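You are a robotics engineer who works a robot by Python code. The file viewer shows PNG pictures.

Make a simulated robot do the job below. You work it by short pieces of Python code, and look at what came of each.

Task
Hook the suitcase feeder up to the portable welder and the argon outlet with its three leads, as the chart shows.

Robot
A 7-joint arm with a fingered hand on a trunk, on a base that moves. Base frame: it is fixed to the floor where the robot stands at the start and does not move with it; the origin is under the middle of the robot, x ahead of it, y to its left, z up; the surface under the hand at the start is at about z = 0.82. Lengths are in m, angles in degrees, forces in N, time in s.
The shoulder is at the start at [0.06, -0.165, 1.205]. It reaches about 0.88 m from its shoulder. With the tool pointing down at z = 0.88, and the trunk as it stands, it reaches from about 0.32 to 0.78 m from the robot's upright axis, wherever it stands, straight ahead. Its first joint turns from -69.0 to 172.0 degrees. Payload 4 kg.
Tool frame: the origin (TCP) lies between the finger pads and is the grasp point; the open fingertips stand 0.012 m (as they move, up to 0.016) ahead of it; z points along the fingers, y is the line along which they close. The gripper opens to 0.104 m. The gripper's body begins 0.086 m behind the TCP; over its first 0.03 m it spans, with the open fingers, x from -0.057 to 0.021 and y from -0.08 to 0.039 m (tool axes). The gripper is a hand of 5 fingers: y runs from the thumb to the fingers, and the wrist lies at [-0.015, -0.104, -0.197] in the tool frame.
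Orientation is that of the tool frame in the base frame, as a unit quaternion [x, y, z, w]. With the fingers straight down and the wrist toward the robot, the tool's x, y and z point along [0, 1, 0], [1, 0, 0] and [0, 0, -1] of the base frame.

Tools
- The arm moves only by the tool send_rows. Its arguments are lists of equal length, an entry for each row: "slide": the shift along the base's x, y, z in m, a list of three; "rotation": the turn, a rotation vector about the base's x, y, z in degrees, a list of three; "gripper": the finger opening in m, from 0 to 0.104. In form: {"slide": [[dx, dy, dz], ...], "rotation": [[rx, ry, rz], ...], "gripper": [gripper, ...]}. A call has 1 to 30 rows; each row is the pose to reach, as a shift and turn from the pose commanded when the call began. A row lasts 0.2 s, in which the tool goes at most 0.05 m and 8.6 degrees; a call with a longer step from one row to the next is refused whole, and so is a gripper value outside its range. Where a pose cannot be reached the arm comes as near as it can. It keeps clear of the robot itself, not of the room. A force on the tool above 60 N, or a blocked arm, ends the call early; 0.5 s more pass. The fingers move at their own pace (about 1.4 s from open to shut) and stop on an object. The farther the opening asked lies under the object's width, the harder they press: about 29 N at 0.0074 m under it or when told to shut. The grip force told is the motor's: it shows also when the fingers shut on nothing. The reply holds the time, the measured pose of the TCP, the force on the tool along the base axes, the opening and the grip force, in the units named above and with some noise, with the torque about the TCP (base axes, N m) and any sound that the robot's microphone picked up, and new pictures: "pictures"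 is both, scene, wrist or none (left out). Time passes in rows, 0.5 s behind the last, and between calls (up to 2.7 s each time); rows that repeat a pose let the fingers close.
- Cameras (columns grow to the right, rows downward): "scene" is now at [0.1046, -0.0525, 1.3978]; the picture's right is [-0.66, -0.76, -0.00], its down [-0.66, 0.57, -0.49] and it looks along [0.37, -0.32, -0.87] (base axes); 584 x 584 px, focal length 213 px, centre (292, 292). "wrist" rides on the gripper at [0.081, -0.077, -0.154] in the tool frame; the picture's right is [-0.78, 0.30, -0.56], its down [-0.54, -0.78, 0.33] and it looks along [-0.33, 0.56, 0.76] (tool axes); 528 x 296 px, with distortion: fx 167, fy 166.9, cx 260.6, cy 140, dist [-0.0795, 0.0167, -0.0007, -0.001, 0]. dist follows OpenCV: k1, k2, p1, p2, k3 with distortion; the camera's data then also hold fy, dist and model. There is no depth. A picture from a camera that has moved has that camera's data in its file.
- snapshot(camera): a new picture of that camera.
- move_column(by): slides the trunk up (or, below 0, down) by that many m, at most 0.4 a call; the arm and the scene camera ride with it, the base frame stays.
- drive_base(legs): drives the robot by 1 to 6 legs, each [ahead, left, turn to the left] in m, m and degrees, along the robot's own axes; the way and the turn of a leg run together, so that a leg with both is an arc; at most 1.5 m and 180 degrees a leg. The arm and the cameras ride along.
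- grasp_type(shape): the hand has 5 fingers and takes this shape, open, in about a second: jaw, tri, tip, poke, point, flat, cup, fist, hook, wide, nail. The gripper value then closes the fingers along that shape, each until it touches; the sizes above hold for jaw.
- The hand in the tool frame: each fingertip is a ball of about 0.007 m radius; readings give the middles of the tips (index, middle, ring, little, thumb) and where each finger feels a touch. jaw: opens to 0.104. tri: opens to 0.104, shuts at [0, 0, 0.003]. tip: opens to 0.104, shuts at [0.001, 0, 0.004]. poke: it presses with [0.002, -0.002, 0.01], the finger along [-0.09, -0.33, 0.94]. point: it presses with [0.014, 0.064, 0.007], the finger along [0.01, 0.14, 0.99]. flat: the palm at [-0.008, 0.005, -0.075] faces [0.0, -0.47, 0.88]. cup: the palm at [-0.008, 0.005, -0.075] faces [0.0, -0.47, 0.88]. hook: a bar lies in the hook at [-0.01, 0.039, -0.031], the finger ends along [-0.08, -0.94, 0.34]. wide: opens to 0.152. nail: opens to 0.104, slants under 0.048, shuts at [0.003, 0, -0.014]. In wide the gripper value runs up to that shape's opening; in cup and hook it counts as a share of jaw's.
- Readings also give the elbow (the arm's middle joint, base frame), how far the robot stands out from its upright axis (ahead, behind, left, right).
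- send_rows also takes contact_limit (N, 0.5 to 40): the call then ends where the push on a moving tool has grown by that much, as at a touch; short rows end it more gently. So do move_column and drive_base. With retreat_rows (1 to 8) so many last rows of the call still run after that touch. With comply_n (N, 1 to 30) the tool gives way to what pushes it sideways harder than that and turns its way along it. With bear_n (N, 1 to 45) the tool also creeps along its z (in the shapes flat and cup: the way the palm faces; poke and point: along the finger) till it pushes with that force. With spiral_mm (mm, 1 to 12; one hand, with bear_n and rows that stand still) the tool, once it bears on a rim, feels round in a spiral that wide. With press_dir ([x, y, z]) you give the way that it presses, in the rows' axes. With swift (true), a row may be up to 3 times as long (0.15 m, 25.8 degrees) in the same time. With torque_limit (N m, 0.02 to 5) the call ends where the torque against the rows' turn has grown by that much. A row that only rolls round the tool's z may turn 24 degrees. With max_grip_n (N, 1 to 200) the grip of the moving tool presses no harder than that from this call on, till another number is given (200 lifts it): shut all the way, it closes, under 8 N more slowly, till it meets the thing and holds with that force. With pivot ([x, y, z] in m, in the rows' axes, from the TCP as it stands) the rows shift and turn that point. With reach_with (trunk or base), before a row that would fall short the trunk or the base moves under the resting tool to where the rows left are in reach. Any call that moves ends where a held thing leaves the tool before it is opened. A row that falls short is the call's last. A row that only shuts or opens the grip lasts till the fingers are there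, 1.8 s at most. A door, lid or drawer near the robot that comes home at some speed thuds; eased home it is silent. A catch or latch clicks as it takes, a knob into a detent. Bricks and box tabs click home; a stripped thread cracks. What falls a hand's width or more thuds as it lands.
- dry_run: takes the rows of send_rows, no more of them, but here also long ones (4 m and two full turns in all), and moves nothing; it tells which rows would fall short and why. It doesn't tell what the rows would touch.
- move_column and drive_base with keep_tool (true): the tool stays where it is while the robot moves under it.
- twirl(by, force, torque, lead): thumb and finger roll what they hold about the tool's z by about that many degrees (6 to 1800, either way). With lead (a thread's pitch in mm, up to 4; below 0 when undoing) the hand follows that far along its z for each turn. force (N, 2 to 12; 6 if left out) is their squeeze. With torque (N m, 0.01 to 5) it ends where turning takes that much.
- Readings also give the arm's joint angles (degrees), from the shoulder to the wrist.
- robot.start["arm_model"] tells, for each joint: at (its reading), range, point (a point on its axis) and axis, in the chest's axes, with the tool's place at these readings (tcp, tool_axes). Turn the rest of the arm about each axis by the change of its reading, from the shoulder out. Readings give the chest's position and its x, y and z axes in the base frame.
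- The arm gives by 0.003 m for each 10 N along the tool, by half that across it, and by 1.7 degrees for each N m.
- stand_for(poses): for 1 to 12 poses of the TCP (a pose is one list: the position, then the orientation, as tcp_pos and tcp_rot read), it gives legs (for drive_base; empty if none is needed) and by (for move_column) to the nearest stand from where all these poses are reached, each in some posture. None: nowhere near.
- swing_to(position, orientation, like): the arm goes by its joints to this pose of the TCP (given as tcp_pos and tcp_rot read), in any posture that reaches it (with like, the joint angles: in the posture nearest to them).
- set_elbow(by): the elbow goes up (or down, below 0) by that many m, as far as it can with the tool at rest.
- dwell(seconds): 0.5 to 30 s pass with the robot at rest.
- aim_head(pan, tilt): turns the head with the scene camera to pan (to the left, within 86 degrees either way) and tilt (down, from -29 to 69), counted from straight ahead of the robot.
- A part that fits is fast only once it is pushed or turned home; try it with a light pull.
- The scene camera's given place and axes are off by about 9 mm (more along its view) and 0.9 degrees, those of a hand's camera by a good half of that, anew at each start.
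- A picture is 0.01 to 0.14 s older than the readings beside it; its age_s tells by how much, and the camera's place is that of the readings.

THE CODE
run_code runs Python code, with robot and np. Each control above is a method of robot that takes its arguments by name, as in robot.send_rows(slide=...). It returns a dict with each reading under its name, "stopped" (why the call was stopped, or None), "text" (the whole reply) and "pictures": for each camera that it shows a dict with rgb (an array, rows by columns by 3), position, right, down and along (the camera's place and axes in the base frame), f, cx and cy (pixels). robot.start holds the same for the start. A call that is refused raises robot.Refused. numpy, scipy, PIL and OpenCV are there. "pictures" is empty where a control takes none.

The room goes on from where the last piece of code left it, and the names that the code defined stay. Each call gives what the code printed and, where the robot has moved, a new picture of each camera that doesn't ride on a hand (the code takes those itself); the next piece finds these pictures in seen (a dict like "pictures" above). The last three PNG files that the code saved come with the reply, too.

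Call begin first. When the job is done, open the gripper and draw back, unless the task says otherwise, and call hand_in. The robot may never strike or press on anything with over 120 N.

Request:
begin()

```text
The code runs in /workdir/runs/start0.
time_s: 0.0
tcp_pos: [0.2503, -0.3516, 1.3106]
tcp_rot: [0.708, 0.707, 0.0, -0.001]
wrist_force: [-0.7, -0.1, -1.2]
wrist_torque: [-0.01, 0.0, -0.04]
width: 0.1036
grasp_force: 0.0
shape: jaw
fingertips: [[0.0062, 0.0576, 0.0031], [-0.011, 0.0594, 0.0039], [-0.0286, 0.0593, 0.0002], [-0.0431, 0.0569, -0.0189], [0.0003, -0.0589, 0.0018]]
joint angles: [61.7, 119.6, -7.0, 118.4, 123.0, -93.8, 21.1]
elbow: [-0.073, -0.4607, 1.2986]
trunk travel left (down, up): [-0.7, 0.21]
robot x, y, heading: [-0.0016, -0.0014, -0.2]
stands out: [0.327, 0.24, 0.24, 0.544]
chest position: [-0.0009, -0.0041, 1.2062]
chest axes: [[1.0, 0.0, 0.0001], [0.0, 1.0, 0.0037], [-0.0001, -0.0037, 1.0]]
head pan, tilt: [-40.9, 60.5]
at 0 s; pictures: scene
```

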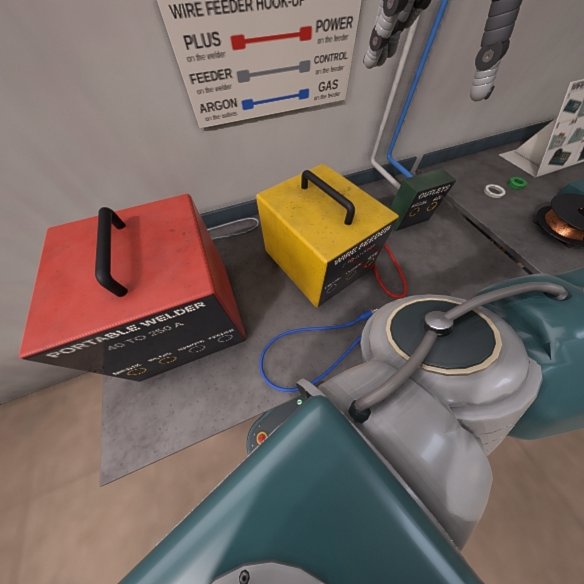

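```python
import numpy as np, cv2, json
from PIL import Image
print(robot.start.keys())
print(robot.start['text'])
print(robot.start['arm_model'])
print([m for m in dir(robot) if not m.startswith('_')])
r=robot.snapshot(camera='wrist')
print(r['text'])
p=r['pictures']['wrist']
print({k:v for k,v in p.items() if k!='rgb'})
Image.fromarray(p['rgb']).resize((1056,592),Image.LANCZOS).save('w.png')
p=robot.start['pictures']['scene']
print({k:v for k,v in p.items() if k!='rgb'})
Image.fromarray(p['rgb']).resize((1168,1168),Image.LANCZOS).save('s.png')
```

```text
dict_keys(['stopped', 'text', 'time_s', 'tcp_pos', 'tcp_rot', 'wrist_force', 'wrist_torque', 'width', 'grasp_force', 'shape', 'fingertips', 'joint angles', 'elbow', 'trunk travel left (down, up)', 'robot x, y, heading', 'stands out', 'chest position', 'chest axes', 'head pan, tilt', 'pictures', 'arm_model'])
time_s: 0.0
tcp_pos: [0.2503, -0.3516, 1.3106]
tcp_rot: [0.708, 0.707, 0.0, -0.001]
wrist_force: [-0.7, -0.1, -1.2]
wrist_torque: [-0.01, 0.0, -0.04]
width: 0.1036
grasp_force: 0.0
shape: jaw
fingertips: [[0.0062, 0.0576, 0.0031], [-0.011, 0.0594, 0.0039], [-0.0286, 0.0593, 0.0002], [-0.0431, 0.0569, -0.0189], [0.0003, -0.0589, 0.0018]]
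joint angles: [61.7, 119.6, -7.0, 118.4, 123.0, -93.8, 21.1]
elbow: [-0.073, -0.4607, 1.2986]
trunk travel left (down, up): [-0.7, 0.21]
robot x, y, heading: [-0.0016, -0.0014, -0.2]
stands out: [0.327, 0.24, 0.24, 0.544]
chest position: [-0.0009, -0.0041, 1.2062]
chest axes: [[1.0, 0.0, 0.0001], [0.0, 1.0, 0.0037], [-0.0001, -0.0037, 1.0]]
head pan, tilt: [-40.9, 60.5]
{'at': [61.66, 119.56, -7.03, 118.44, 123.02, -93.81, 21.11], 'range': [[-66.0, 170.0], [-23.0, 147.0], [-147.0, 147.0], [2.0, 144.0], [-164.0, 164.0], [-115.0, 115.0], [-172.0, 172.0]], 'point': [[0.0601, -0.0906, 0.0002], [0.0601, -0.1606, 0.0005], [0.0158, -0.2492, 0.0247], [-0.0762, -0.4572, 0.0977], [-0.0064, -0.4358, 0.1722], [0.1467, -0.3567, 0.3052], [0.1798, -0.357, 0.2612]], 'axis': [[0.0, -1.0, 0.0037], [-0.4748, -0.0032, -0.8801], [-0.4342, -0.869, 0.2374], [-0.7017, 0.4915, 0.5158], [0.7035, 0.3634, 0.6108], [0.2878, -0.9314, 0.2227], [0.6017, -0.005, -0.7987]], 'slides': [False, False, False, False, False, False, False], 'tcp': [0.2511, -0.343, 0.1078], 'tool_axes': [[-0.0001, 1.0, -0.0064], [1.0, 0.0001, -0.0002], [-0.0002, -0.0064, -1.0]]}
['Refused', 'start']
taken
{'position': array([ 0.1732, -0.2723,  1.4641]), 'right': array([ 0.2973, -0.7761,  0.5561]), 'down': array([-0.7768, -0.5353, -0.3316]), 'along': array([ 0.5551, -0.3335, -0.762 ]), 'f': 167.0, 'cx': 260.6, 'cy': 140.0, 'fy': 166.9, 'dist': array([-0.0795,  0.0167, -0.0007, -0.001 ,  0.    ]), 'model': 'radial', 'age_s': 0.079}
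{'position': array([ 0.1046, -0.0525,  1.3978]), 'right': array([-0.655 , -0.7556, -0.0029]), 'down': array([-0.6575,  0.5718, -0.4907]), 'along': array([ 0.3724, -0.3195, -0.8713]), 'f': 213.2, 'cx': 292.0, 'cy': 292.0, 'age_s': 0.079}
at 0 s; pictures: w.png, s.png
```

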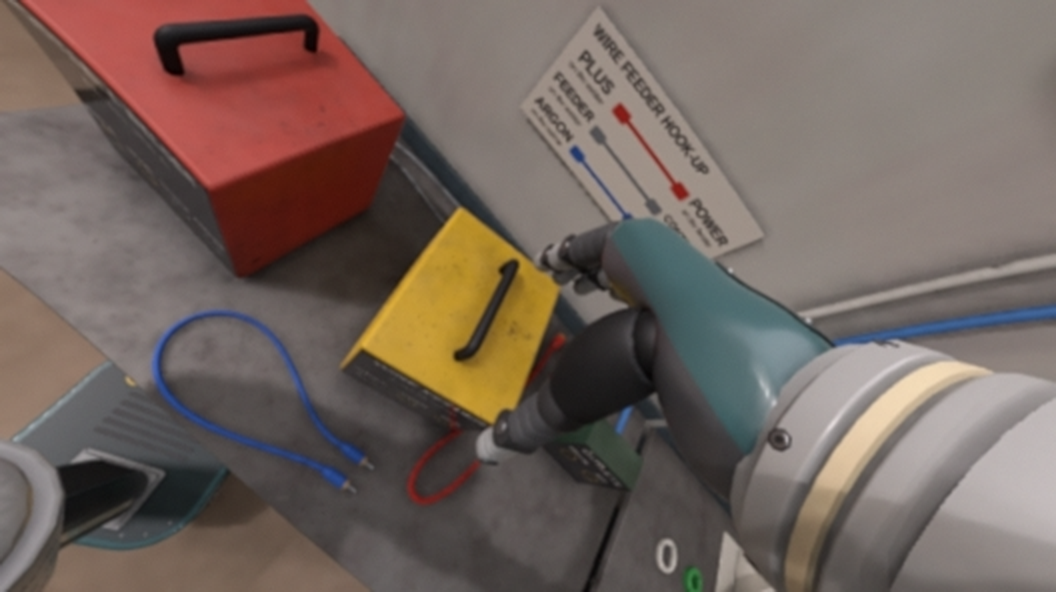

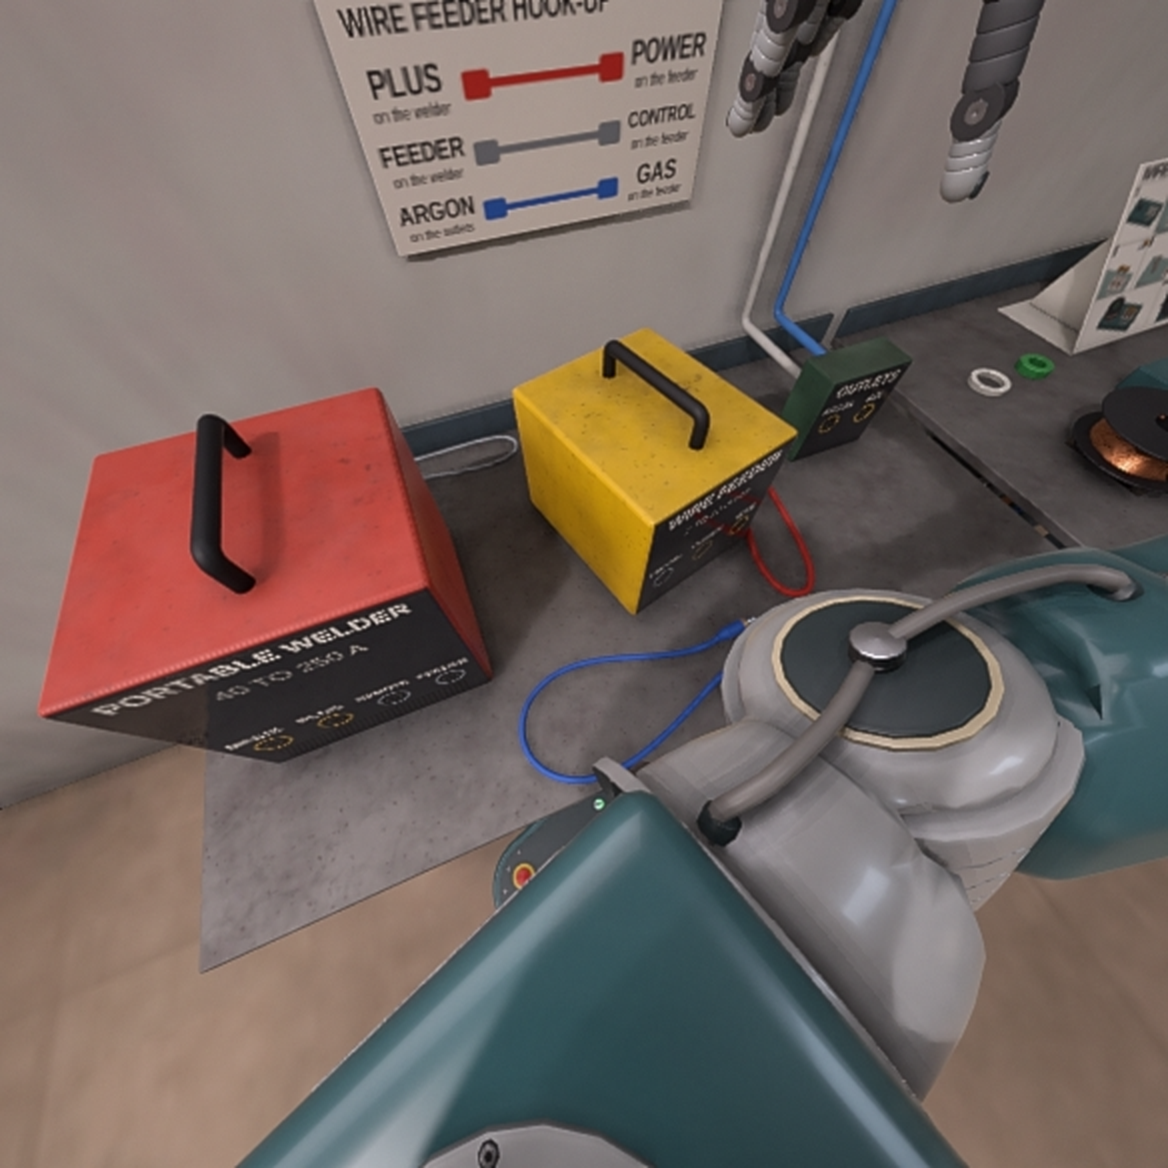

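```python
from scipy.spatial.transform import Rotation as Rot
def ray(p,u,v):
    if 'dist' in p and p['dist'] is not None:
        K=np.array([[p['f'],0,p['cx']],[0,p.get('fy',p['f']),p['cy']],[0,0,1.]])
        x,y=cv2.undistortPointsIter(np.array([[[u,v]]],float),K,np.array(p['dist'],float),None,None,(3,100,1e-9))[0,0]
    else:
        x=(u-p['cx'])/p['f']; y=(v-p['cy'])/p['f']
    d=x*np.array(p['right'])+y*np.array(p['down'])+np.array(p['along'])
    return np.array(p['position']),d/np.linalg.norm(d)
def onz(p,u,v,z=0.82):
    o,d=ray(p,u,v); return o+d*(z-o[2])/d[2]
def proj(p,X):
    X=np.atleast_2d(X)-np.array(p['position'])
    c=np.stack([X@np.array(p['right']),X@np.array(p['down']),X@np.array(p['along'])],1)
    K=np.array([[p['f'],0,p['cx']],[0,p.get('fy',p['f']),p['cy']],[0,0,1.]])
    dist=np.array(p['dist'],float) if 'dist' in p else np.zeros(5)
    return cv2.projectPoints(c,np.zeros(3),np.zeros(3),K,dist)[0][:,0]
def tri(obs):
    A=np.zeros((3,3));b=np.zeros(3)
    for p,u,v in obs:
        o,d=ray(p,u,v);M=np.eye(3)-np.outer(d,d);A+=M;b+=M@o
    X=np.linalg.solve(A,b)
    return X,[np.round(proj(p,X)[0]-[u,v],1) for p,u,v in obs]
def save(p,name,s=2,box=None,grid=0,gain=1.0):
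    im=p['rgb']
    x0=y0=0
    if box is not None:
        x0,y0,x1,y1=[int(t) for t in box]; x0=max(x0,0);y0=max(y0,0); im=im[y0:y1,x0:x1]
    if gain!=1.0: im=(255*(im/255.)**(1/gain)).astype(np.uint8)
    im=cv2.resize(im,None,fx=s,fy=s,interpolation=cv2.INTER_CUBIC)
    if grid:
        im=im.copy()
        for x in range((x0//grid+1)*grid,x0+int(im.shape[1]/s),grid):
            X=int((x-x0+.5)*s); cv2.line(im,(X,0),(X,8),(255,255,0),1); cv2.putText(im,str(x),(X-12,20),0,0.4,(255,255,0),1)
            for y in range((y0//grid+1)*grid,y0+int(im.shape[0]/s),grid):
                cv2.circle(im,(X,int((y-y0+.5)*s)),1,(0,255,255),-1)
        for y in range((y0//grid+1)*grid,y0+int(im.shape[0]/s),grid):
            Y=int((y-y0+.5)*s); cv2.line(im,(0,Y),(8,Y),(255,255,0),1); cv2.putText(im,str(y),(10,Y+4),0,0.4,(255,255,0),1)
    Image.fromarray(im).save(name)
P={}
P['s0']=robot.start['pictures']['scene']; P['w0']=r['pictures']['wrist']
r=robot.aim_head(pan=0,tilt=50)
P['s1']=r['pictures']['scene']; print(r['text'])
save(P['s1'],'a.png')
r=robot.aim_head(pan=-30,tilt=40)
P['s2']=r['pictures']['scene']
save(P['s2'],'b.png')
for u,v in [(101,485),(300,400),(318,305),(246,340),(140,381),(240,222),(396,230),(395,297)]:
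    print(u,v,onz(P['s0'],u,v))
```

```text
time_s: 1.5
tcp_pos: [0.2506, -0.3517, 1.3106]
tcp_rot: [0.708, 0.707, 0.0, -0.001]
wrist_force: [0.1, 0.4, -0.7]
wrist_torque: [0.0, 0.0, 0.02]
width: 0.1036
grasp_force: 0.1
shape: jaw
fingertips: [[0.0062, 0.0576, 0.0031], [-0.011, 0.0594, 0.0039], [-0.0286, 0.0593, 0.0002], [-0.0431, 0.0569, -0.0189], [0.0003, -0.0589, 0.0018]]
joint angles: [61.6, 119.5, -7.0, 118.4, 123.0, -93.8, 21.1]
elbow: [-0.073, -0.4607, 1.2986]
trunk travel left (down, up): [-0.7, 0.21]
robot x, y, heading: [-0.0016, -0.0014, -0.2]
stands out: [0.327, 0.24, 0.24, 0.544]
chest position: [-0.0009, -0.0041, 1.2062]
chest axes: [[1.0, 0.0, 0.0001], [0.0, 1.0, 0.0037], [-0.0001, -0.0037, 1.0]]
head pan, tilt: [-0.1, 50.1]
101 485 [0.26478984 0.3325996  0.82      ]
300 400 [ 0.11221192 -0.08252441  0.82      ]
318 305 [ 0.26637737 -0.29397066  0.82      ]
246 340 [ 0.31995652 -0.06883397  0.82      ]
140 381 [0.40849262 0.19382732 0.82      ]
240 222 [ 0.7137968  -0.31550703  0.82      ]
396 230 [ 0.29779731 -0.72872405  0.82      ]
395 297 [ 0.13109165 -0.49106111  0.82      ]
at 3 s; pictures: scene, a.png, b.png
```

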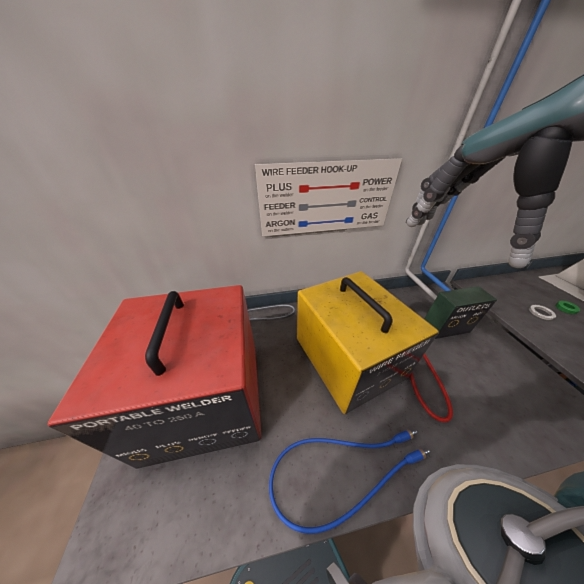

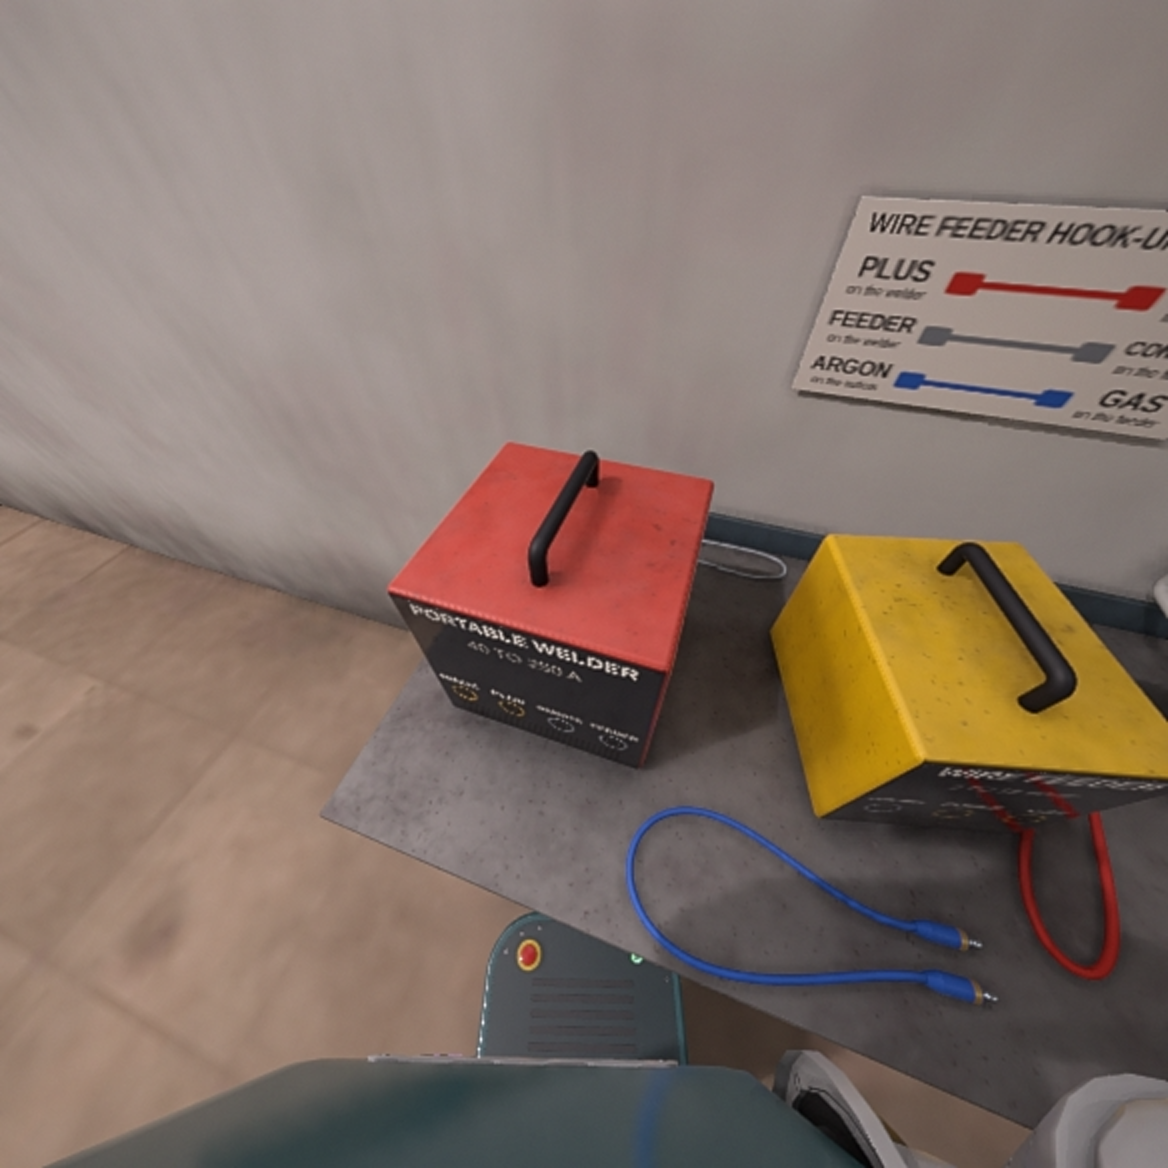

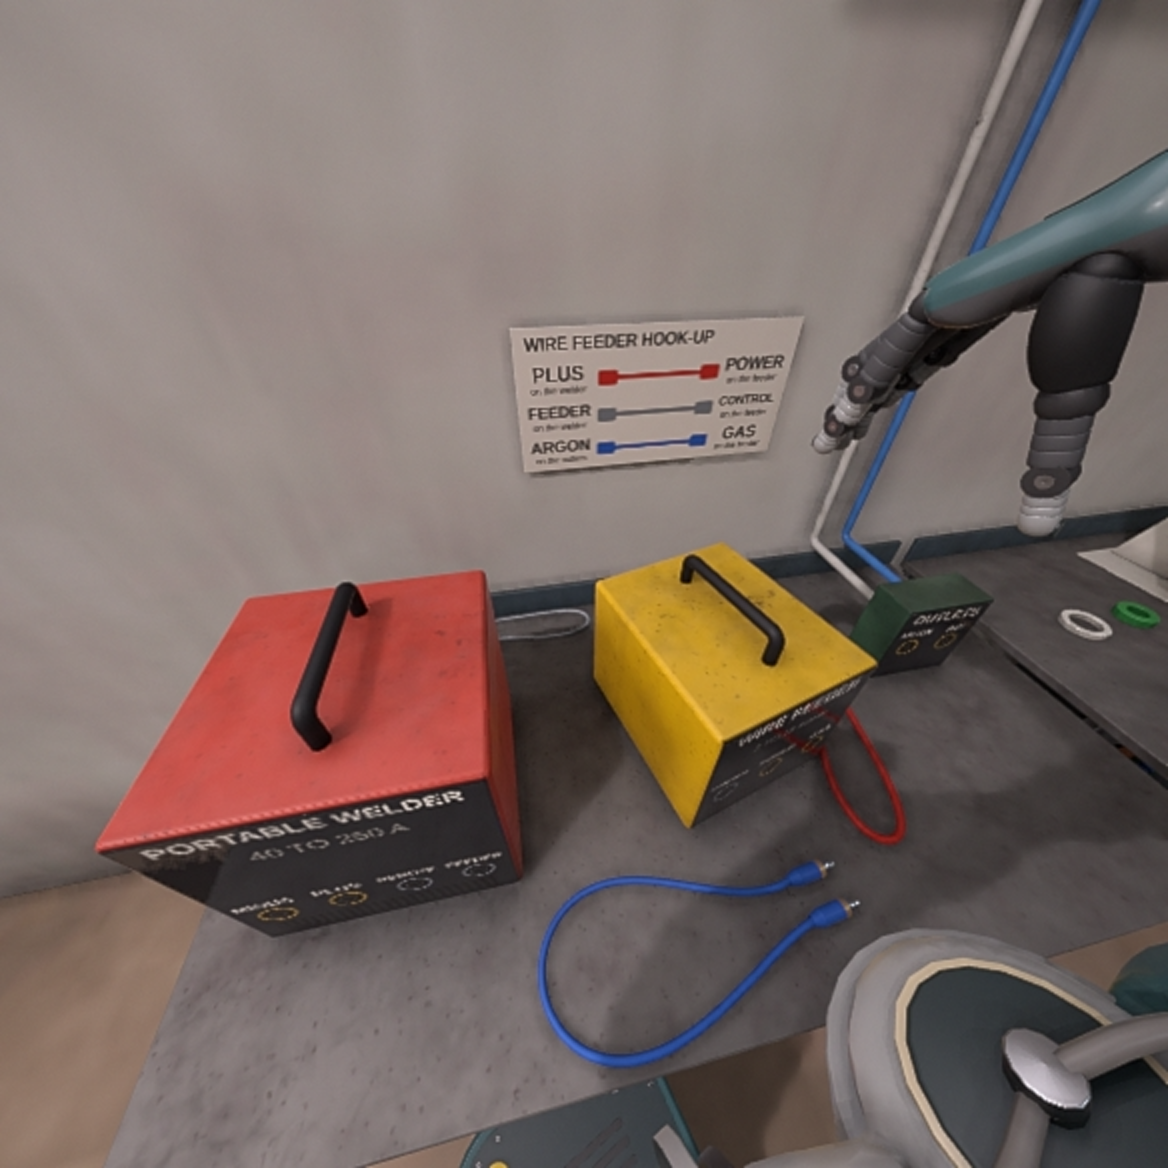

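```python
r=robot.move_column(by=0.2)
print(r['text'])
r=robot.aim_head(pan=-20,tilt=50)
P['s3']=r['pictures']['scene']
save(P['s3'],'a.png',grid=50)
r=robot.snapshot(camera='wrist');P['w1']=r['pictures']['wrist']
save(P['w1'],'b.png',grid=50)
```

```text
time_s: 5.8
tcp_pos: [0.2508, -0.3528, 1.5095]
tcp_rot: [0.708, 0.707, 0.0, -0.001]
wrist_force: [0.0, -0.3, 0.2]
wrist_torque: [0.0, 0.0, 0.01]
width: 0.1036
grasp_force: 0.0
shape: jaw
fingertips: [[0.0062, 0.0576, 0.0031], [-0.011, 0.0594, 0.0039], [-0.0286, 0.0593, 0.0002], [-0.0431, 0.0569, -0.0189], [0.0003, -0.0589, 0.0018]]
joint angles: [61.7, 119.5, -7.0, 118.6, 123.0, -93.8, 21.3]
elbow: [-0.0771, -0.465, 1.4991]
trunk travel left (down, up): [-0.9, 0.01]
robot x, y, heading: [-0.0016, -0.0014, -0.2]
stands out: [0.327, 0.24, 0.24, 0.545]
chest position: [0.0004, -0.0048, 1.4045]
chest axes: [[1.0, 0.0, 0.0001], [0.0, 1.0, 0.0038], [-0.0001, -0.0038, 1.0]]
head pan, tilt: [-30.0, 40.0]
at 7 s; pictures: scene, a.png, b.png
```

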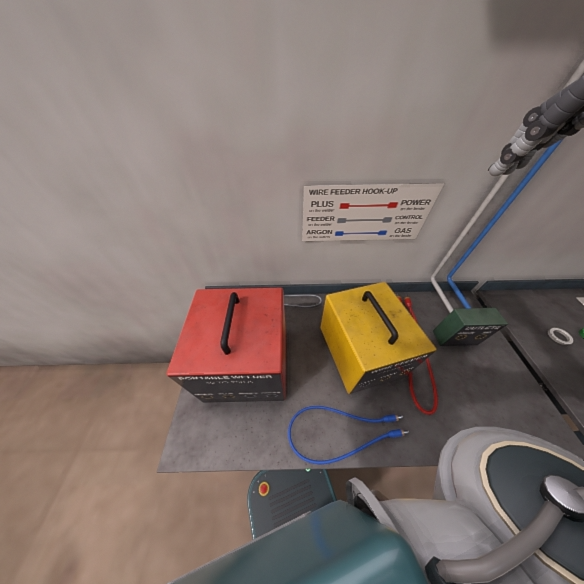

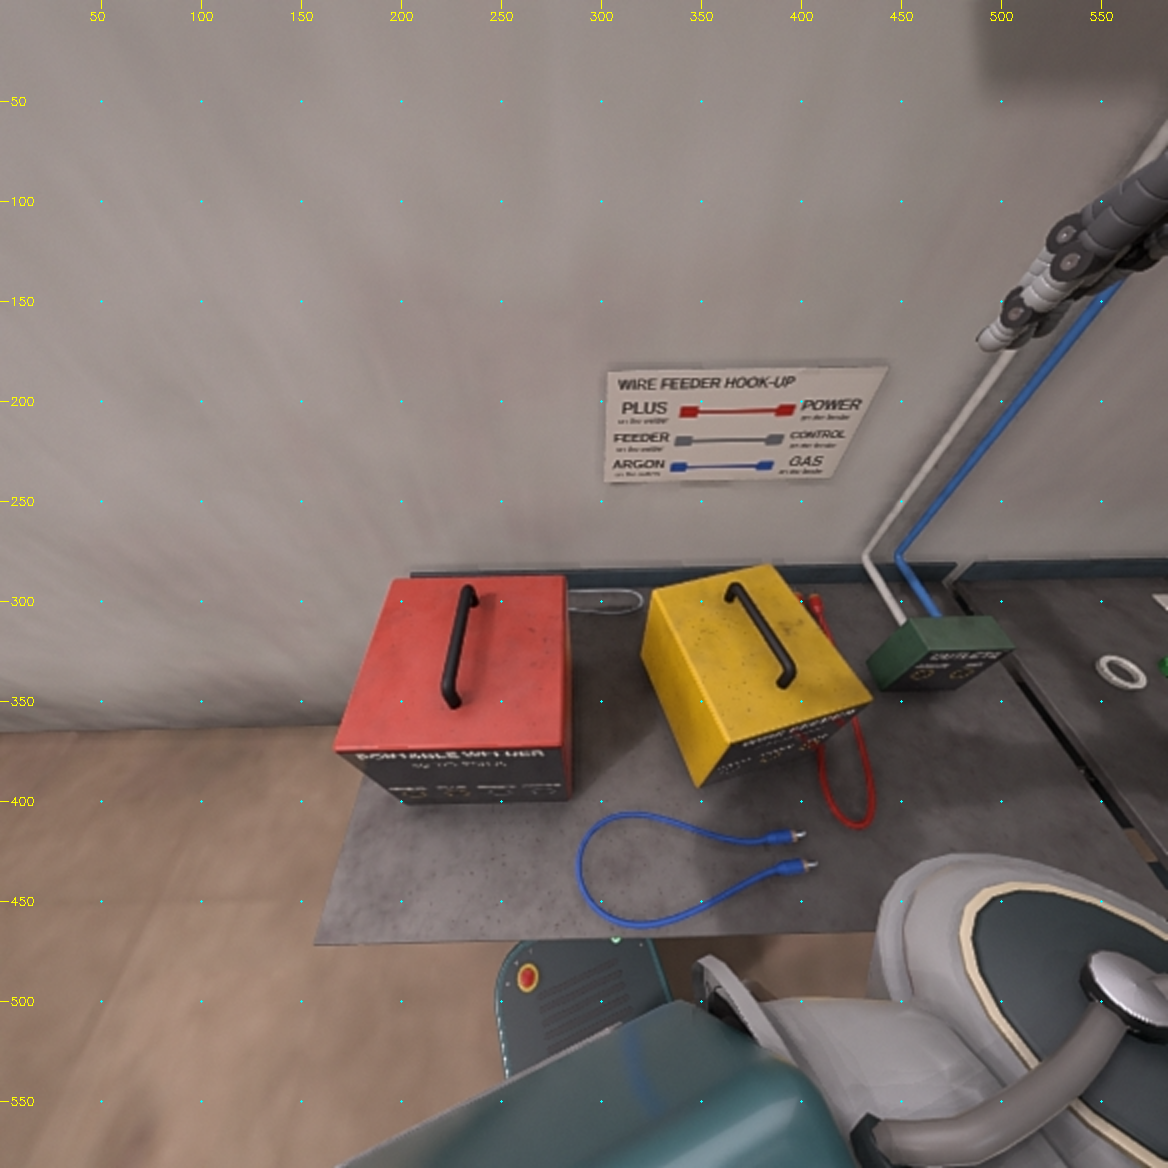

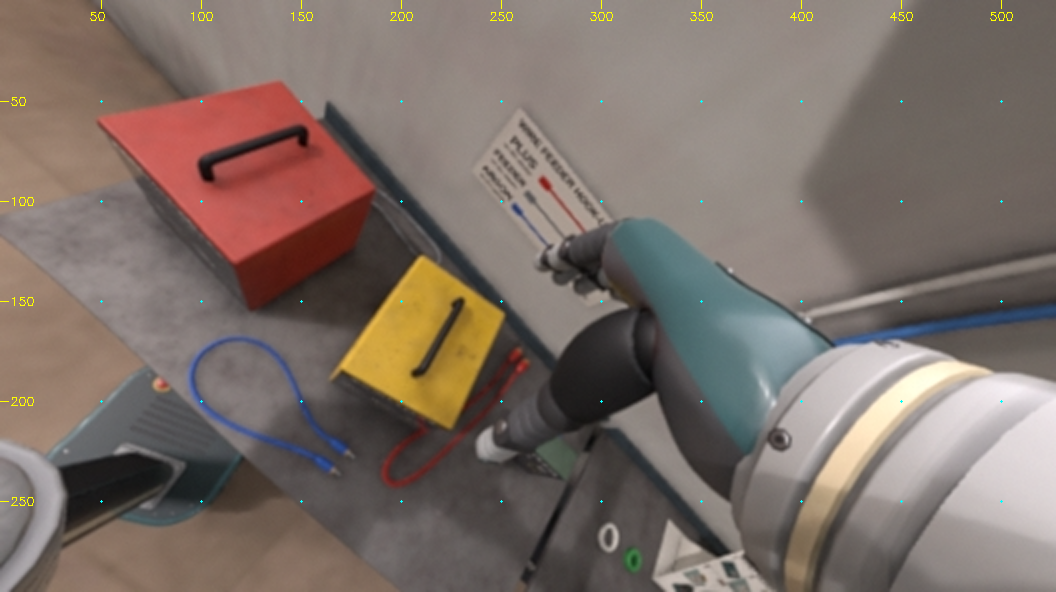

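```python
np.set_printoptions(precision=4,suppress=True,linewidth=160)
def h(x): return (x-0.5)/2
def T(*a):
    obs=[(P[n],h(u),h(v)) for n,u,v in a]
    return tri(obs)
pts={
'weld top FL':[('s2',97,848),('s3',335,749),('s1',389,590),('s0',39,714),('w1',97,121)],
'weld top FR':[('s2',486,778),('s3',563,745),('s1',667,670),('s0',428,586),('w1',233,264),('w0',211,192)],
'weld top BR':[('s2',484,571),('s3',565,576),('s1',713,481),('s0',377,388),('w1',375,189),('w0',405,116)],
'weld top BL':[('s2',247,599),('s3',394,579),('s1',507,443),('s0',95,457),('w1',281,82)],
'weld bot FR':[('s2',521,877),('s3',570,799),('s1',641,767),('s0',490,679),('w1',251,310),('w0',241,277)],
'weld bot FL':[('s2',272,936),('s3',408,803),('s1',456,708),('s0',279,762)],
'feed top FL':[('s2',724,740),('s3',727,741),('s1',921,763),('s0',654,528),('w1',331,378),('w0',341,367)],
'feed top FR':[('s2',877,664),('s3',872,699),('s0',796,435),('w1',449,429)],
'feed top BL':[('s2',597,581),('s3',652,591),('s1',829,535),('s0',514,390),('w1',422,256),('w0',461,208)],
'feed top BR':[('s2',724,544),('s3',771,565),('s1',1020,543),('s0',648,328),('w1',505,314)],
'feed bot FL':[('s2',692,827),('s3',697,787),('s1',818,817),('s0',636,613)],
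'table FL':[('s3',314,945),('s1',320,816),('s0',201,972)],
'out top FR':[('s2',993,598),('s3',1015,648),('s0',913,360)],
'out top BR':[('s2',961,574),('s3',991,617),('s0',885,337)],
'out top BL':[('s2',880,583),('s3',908,618),('s0',805,360)],
'weld handle F':[('s2',318,742),('s3',454,703),('s1',540,580),('w1',208,176),('w0',175,68)],
'chart BL':[('s2',526,473),('s3',605,482),('s1',792,390),('s0',400,256),('w1',473,170)],
'chart BR':[('s2',766,451),('s3',831,478),('s0',690,201)],
}
for k,v in pts.items():
    X,e=T(*v); print(k,X,np.abs(e).max())
for n,(u,v) in dict(tableFL=(314,945),edge=(875,932),back=(415,583),back2=(940,583),right=(1120,830),bp1=(785,836),bp2=(797,866),red=(815,603),grey=(643,600),outBL=(880,691),outBR=(957,690)).items():
    print(n,onz(P['s3'],h(u),h(v)))
```

```text
weld top FL [0.4108 0.1936 1.0783] 10.8
weld top FR [ 0.3298 -0.0733  1.0598] 5.8
weld top BR [ 0.5838 -0.1631  1.0791] 4.2
weld top BL [0.6704 0.1045 1.081 ] 6.3
weld bot FR [ 0.3314 -0.0748  0.7807] 3.2
weld bot FL [0.3796 0.1714 0.8741] 2.6
feed top FL [ 0.2537 -0.2867  1.0365] 5.6
feed top FR [ 0.2484 -0.5197  1.0281] 2.6
feed top BL [ 0.5382 -0.3109  1.032 ] 3.3
feed top BR [ 0.5153 -0.5343  1.0389] 4.2
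feed bot FL [ 0.2458 -0.2663  0.8763] 2.0
table FL [0.2532 0.314  0.8491] 1.8
out top FR [ 0.2412 -0.8358  0.9944] 1.3
out top BR [ 0.2984 -0.8516  0.9977] 1.6
out top BL [ 0.3498 -0.7175  0.994 ] 1.3
weld handle F [0.4344 0.0486 1.0594] 6.6
chart BL [ 0.7449 -0.2975  1.121 ] 3.1
chart BR [ 0.5965 -0.6847  1.13  ] 1.4
tableFL [0.2585 0.3301 0.82  ]
edge [-0.0019 -0.4285  0.82  ]
back [0.9007 0.1268 0.82  ]
back2 [ 0.4624 -1.0685  0.82  ]
right [-0.0361 -0.8996  0.82  ]
bp1 [ 0.1431 -0.3824  0.82  ]
bp2 [ 0.1026 -0.3744  0.82  ]
red [ 0.5162 -0.7444  0.82  ]
grey [ 0.6622 -0.3718  0.82  ]
outBL [ 0.2899 -0.7186  0.82  ]
outBR [ 0.2389 -0.8645  0.82  ]
at 7 s; pictures: none, as the robot has not moved
```

```python
def grip(w,n=2,**k):
    return robot.send_rows(slide=[[0,0,0]]*n,rotation=[[0,0,0]]*n,gripper=[w]*n,**k)
ims=[]
r=robot.aim_head(pan=-65,tilt=15)
for sh in ['tri','tip','jaw']:
    r=robot.grasp_type(shape=sh); print(sh,r['width'],r['fingertips'])
    for w in [0.05,0.02]:
        r=grip(w,pictures='both'); print(w,r['width'],r['fingertips'])
    ims.append(np.vstack([r['pictures']['scene']['rgb'][100:500,28:556],r['pictures']['wrist']['rgb']]))
Image.fromarray(np.hstack(ims)).save('a.png')
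r=robot.aim_head(pan=85,tilt=50); a=r['pictures']['scene']['rgb']
r=robot.aim_head(pan=-85,tilt=45); b=r['pictures']['scene']['rgb']
Image.fromarray(np.hstack([a,b])).save('b.png')
```

```text
tri 0.1022 [[0.0094, 0.0578, 0.0029], [-0.0093, 0.06, 0.003], [-0.0248, -0.0069, -0.0511], [-0.0365, -0.0084, -0.0565], [0.0003, -0.0589, 0.0018]]
0.05 0.0503 [[0.0086, 0.0318, 0.0034], [-0.009, 0.0322, 0.0031], [-0.0247, -0.0068, -0.0551], [-0.0374, -0.0084, -0.0617], [0.0002, -0.0328, 0.0027]]
0.02 0.0186 [[0.0094, 0.0169, 0.0038], [-0.0085, 0.0171, 0.0038], [-0.0247, -0.0068, -0.0551], [-0.0355, -0.0084, -0.0616], [-0.0001, -0.0186, 0.0027]]
tip 0.093 [[0.0006, 0.0583, 0.0017], [-0.0084, -0.0038, -0.0424], [-0.0247, -0.0068, -0.0551], [-0.0355, -0.0084, -0.0616], [0.0001, -0.0582, 0.0016]]
0.05 0.0491 [[-0.0006, 0.0324, 0.0043], [-0.009, -0.0033, -0.0468], [-0.0247, -0.0068, -0.0551], [-0.0367, -0.0088, -0.0609], [0.0, -0.0343, 0.0028]]
0.02 0.0196 [[-0.0001, 0.0166, 0.0044], [-0.009, -0.0033, -0.0468], [-0.0247, -0.0068, -0.0551], [-0.0359, -0.0072, -0.0618], [-0.0005, -0.0171, 0.003]]
jaw 0.1009 [[0.0054, 0.0552, 0.0044], [-0.0103, 0.0542, 0.004], [-0.0279, 0.0508, 0.0009], [-0.0428, 0.0497, -0.0148], [-0.0005, -0.0592, 0.0021]]
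0.05 0.0497 [[0.0067, 0.0318, 0.0041], [-0.0116, 0.0329, 0.0035], [-0.0272, 0.0328, 0.0], [-0.0428, 0.0355, -0.0132], [-0.0002, -0.0338, 0.0028]]
0.02 0.0189 [[0.0061, 0.0169, 0.0038], [-0.0115, 0.017, 0.0042], [-0.0272, 0.019, 0.0006], [-0.0433, 0.02, -0.0122], [0.0002, -0.0177, 0.0028]]
at 28 s; pictures: scene, a.png, b.png
```

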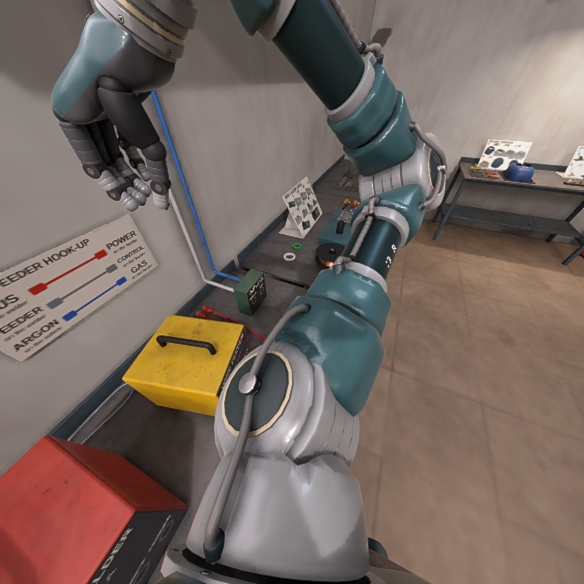

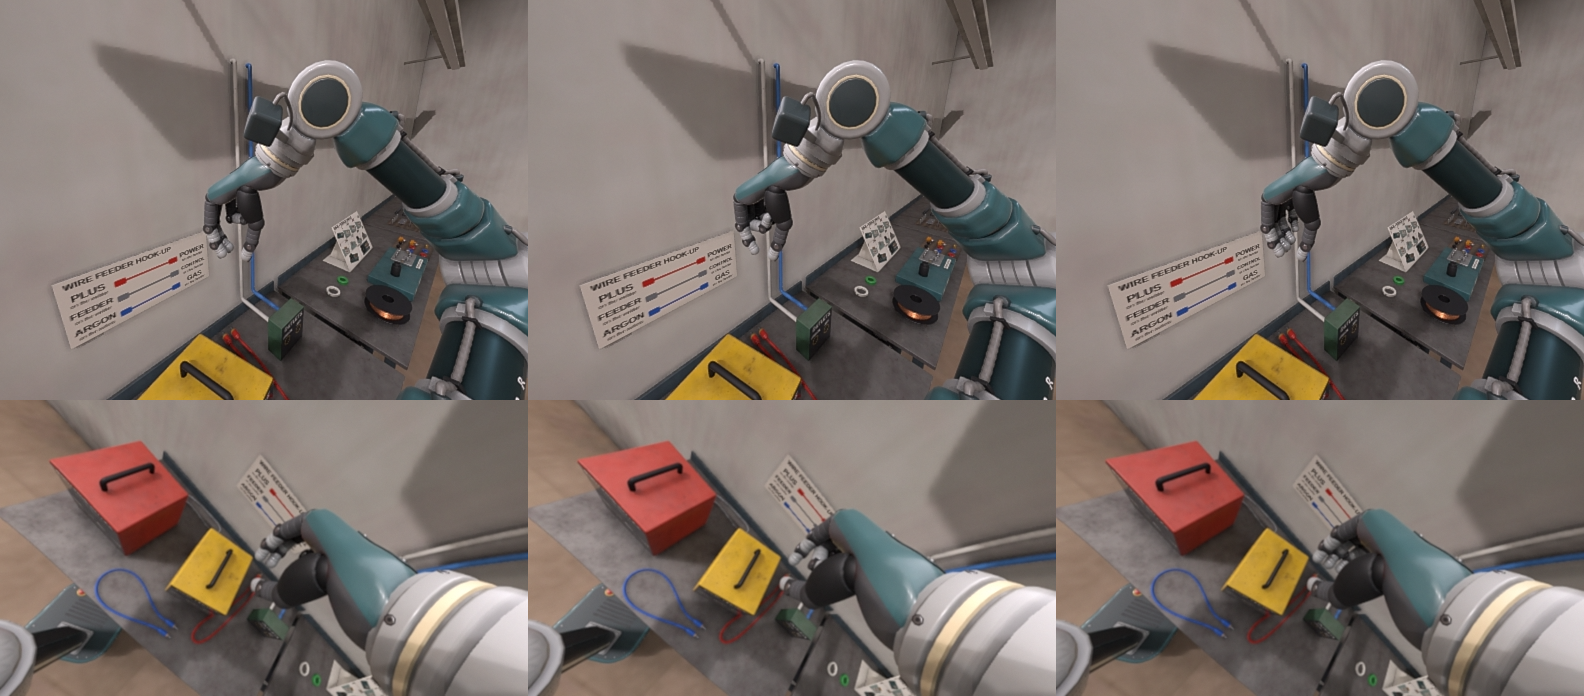

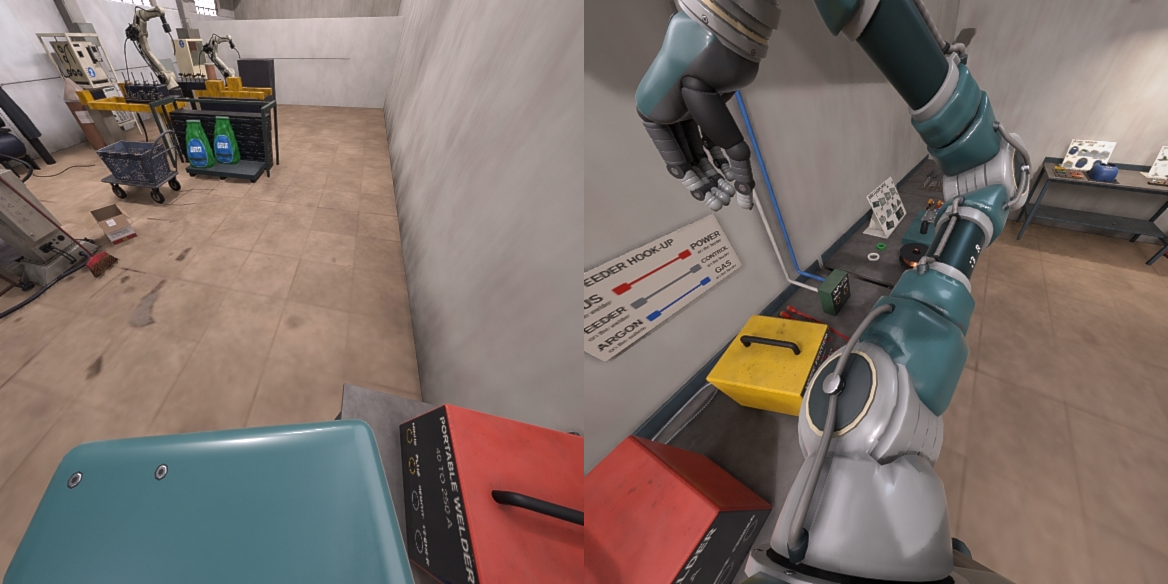

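```python
r=robot.aim_head(pan=0,tilt=45)
r=robot.drive_base(legs=[[-0.3,0,0],[0,0,-19]])
print(r['text'])
P['s4']=r['pictures']['scene']; save(P['s4'],'a.png',grid=50)
```

```text
time_s: 32.7
tcp_pos: [-0.1747, -0.414, 1.5112]
tcp_rot: [0.817, 0.577, 0.001, 0.0]
wrist_force: [-0.9, -0.5, -0.1]
wrist_torque: [0.01, -0.01, -0.01]
width: 0.019
grasp_force: 0.1
shape: jaw
fingertips: [[0.0061, 0.0169, 0.0038], [-0.0115, 0.017, 0.0042], [-0.0272, 0.019, 0.0006], [-0.0433, 0.02, -0.0122], [0.0002, -0.0177, 0.0028]]
joint angles: [61.3, 119.6, -6.5, 118.6, 123.2, -93.7, 21.6]
elbow: [-0.5185, -0.4112, 1.5012]
trunk travel left (down, up): [-0.9, 0.01]
robot x, y, heading: [-0.2932, 0.0031, -19.3]
stands out: [0.305, 0.24, 0.24, 0.545]
chest position: [-0.2963, -0.0035, 1.4053]
chest axes: [[0.9432, -0.3322, 0.0012], [0.3322, 0.9432, 0.0037], [-0.0024, -0.0031, 1.0]]
head pan, tilt: [0.0, 45.0]
at 33 s; pictures: scene, a.png
```

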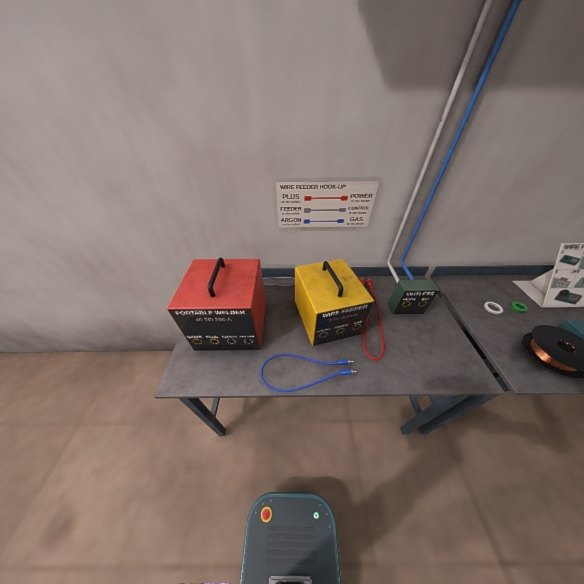

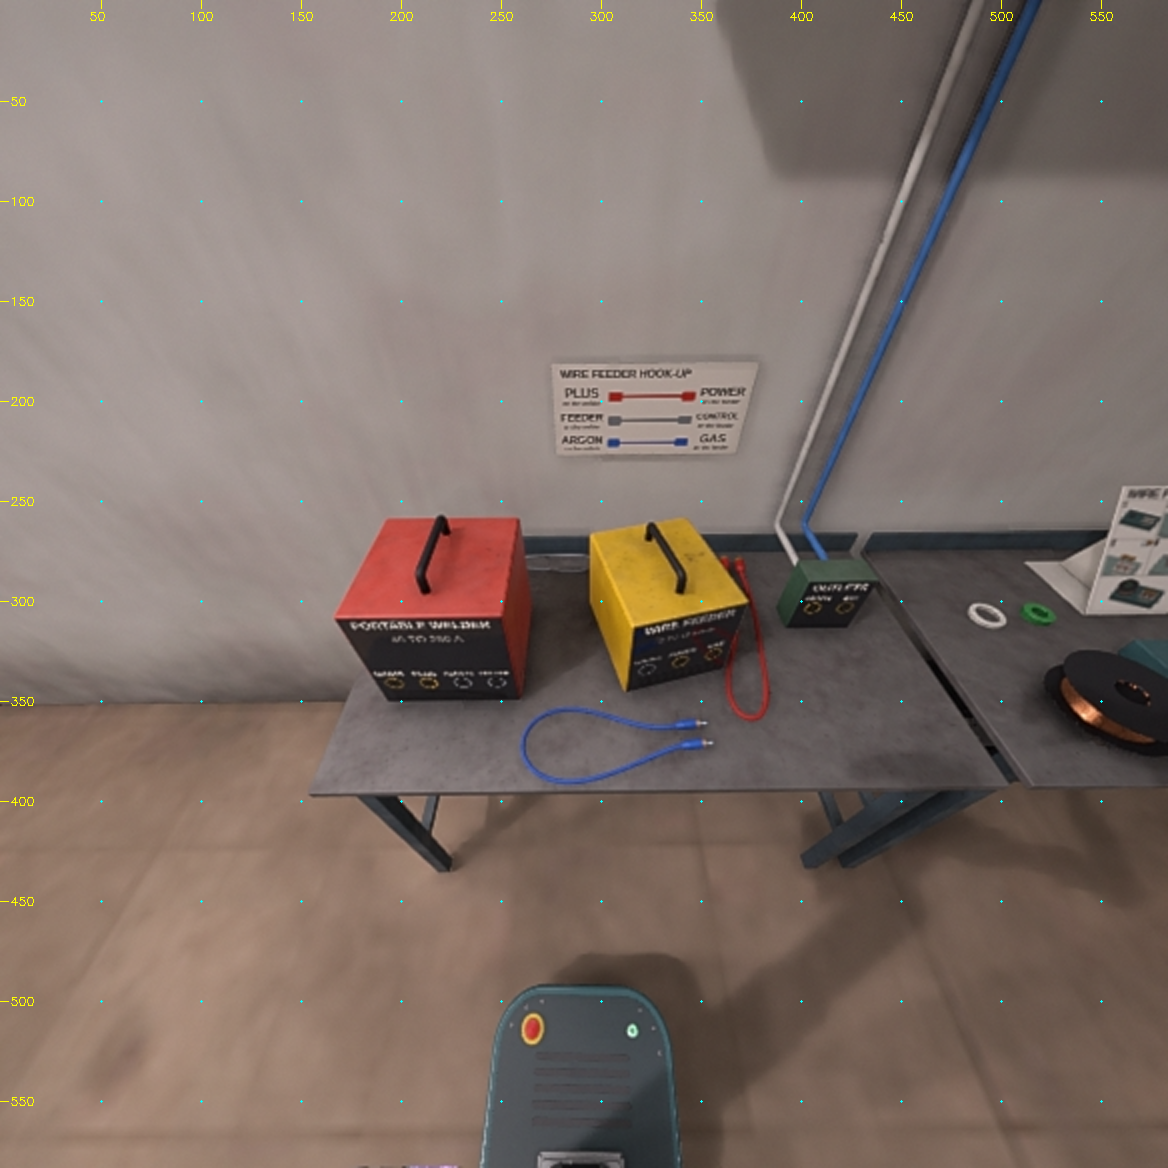

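```python
r=robot.move_column(by=-0.3)
r=robot.aim_head(pan=0,tilt=30); P['s5']=r['pictures']['scene']
r=robot.move_column(by=-0.25); print(r['text'])
r=robot.aim_head(pan=0,tilt=15); P['s6']=r['pictures']['scene']
save(P['s5'],'a.png',s=3,box=(110,180,510,420),grid=25)
save(P['s6'],'b.png',s=3,box=(110,180,510,420),grid=25)
```

```text
time_s: 41.2
tcp_pos: [-0.1742, -0.4139, 0.9614]
tcp_rot: [0.817, 0.577, 0.001, 0.0]
wrist_force: [-0.4, -0.9, -0.4]
wrist_torque: [-0.01, -0.02, -0.01]
width: 0.019
grasp_force: 0.0
shape: jaw
fingertips: [[0.0061, 0.0169, 0.0038], [-0.0115, 0.017, 0.0042], [-0.0272, 0.019, 0.0006], [-0.0433, 0.02, -0.0122], [0.0002, -0.0177, 0.0028]]
joint angles: [61.5, 119.5, -6.7, 118.4, 123.1, -93.9, 21.2]
elbow: [-0.5209, -0.409, 0.9502]
trunk travel left (down, up): [-0.35, 0.56]
robot x, y, heading: [-0.2933, 0.0031, -19.3]
stands out: [0.306, 0.24, 0.24, 0.543]
chest position: [-0.2947, -0.0014, 0.8564]
chest axes: [[0.9431, -0.3325, 0.0001], [0.3325, 0.9431, 0.0038], [-0.0013, -0.0035, 1.0]]
head pan, tilt: [0.0, 30.1]
at 42 s; pictures: scene, a.png, b.png
```

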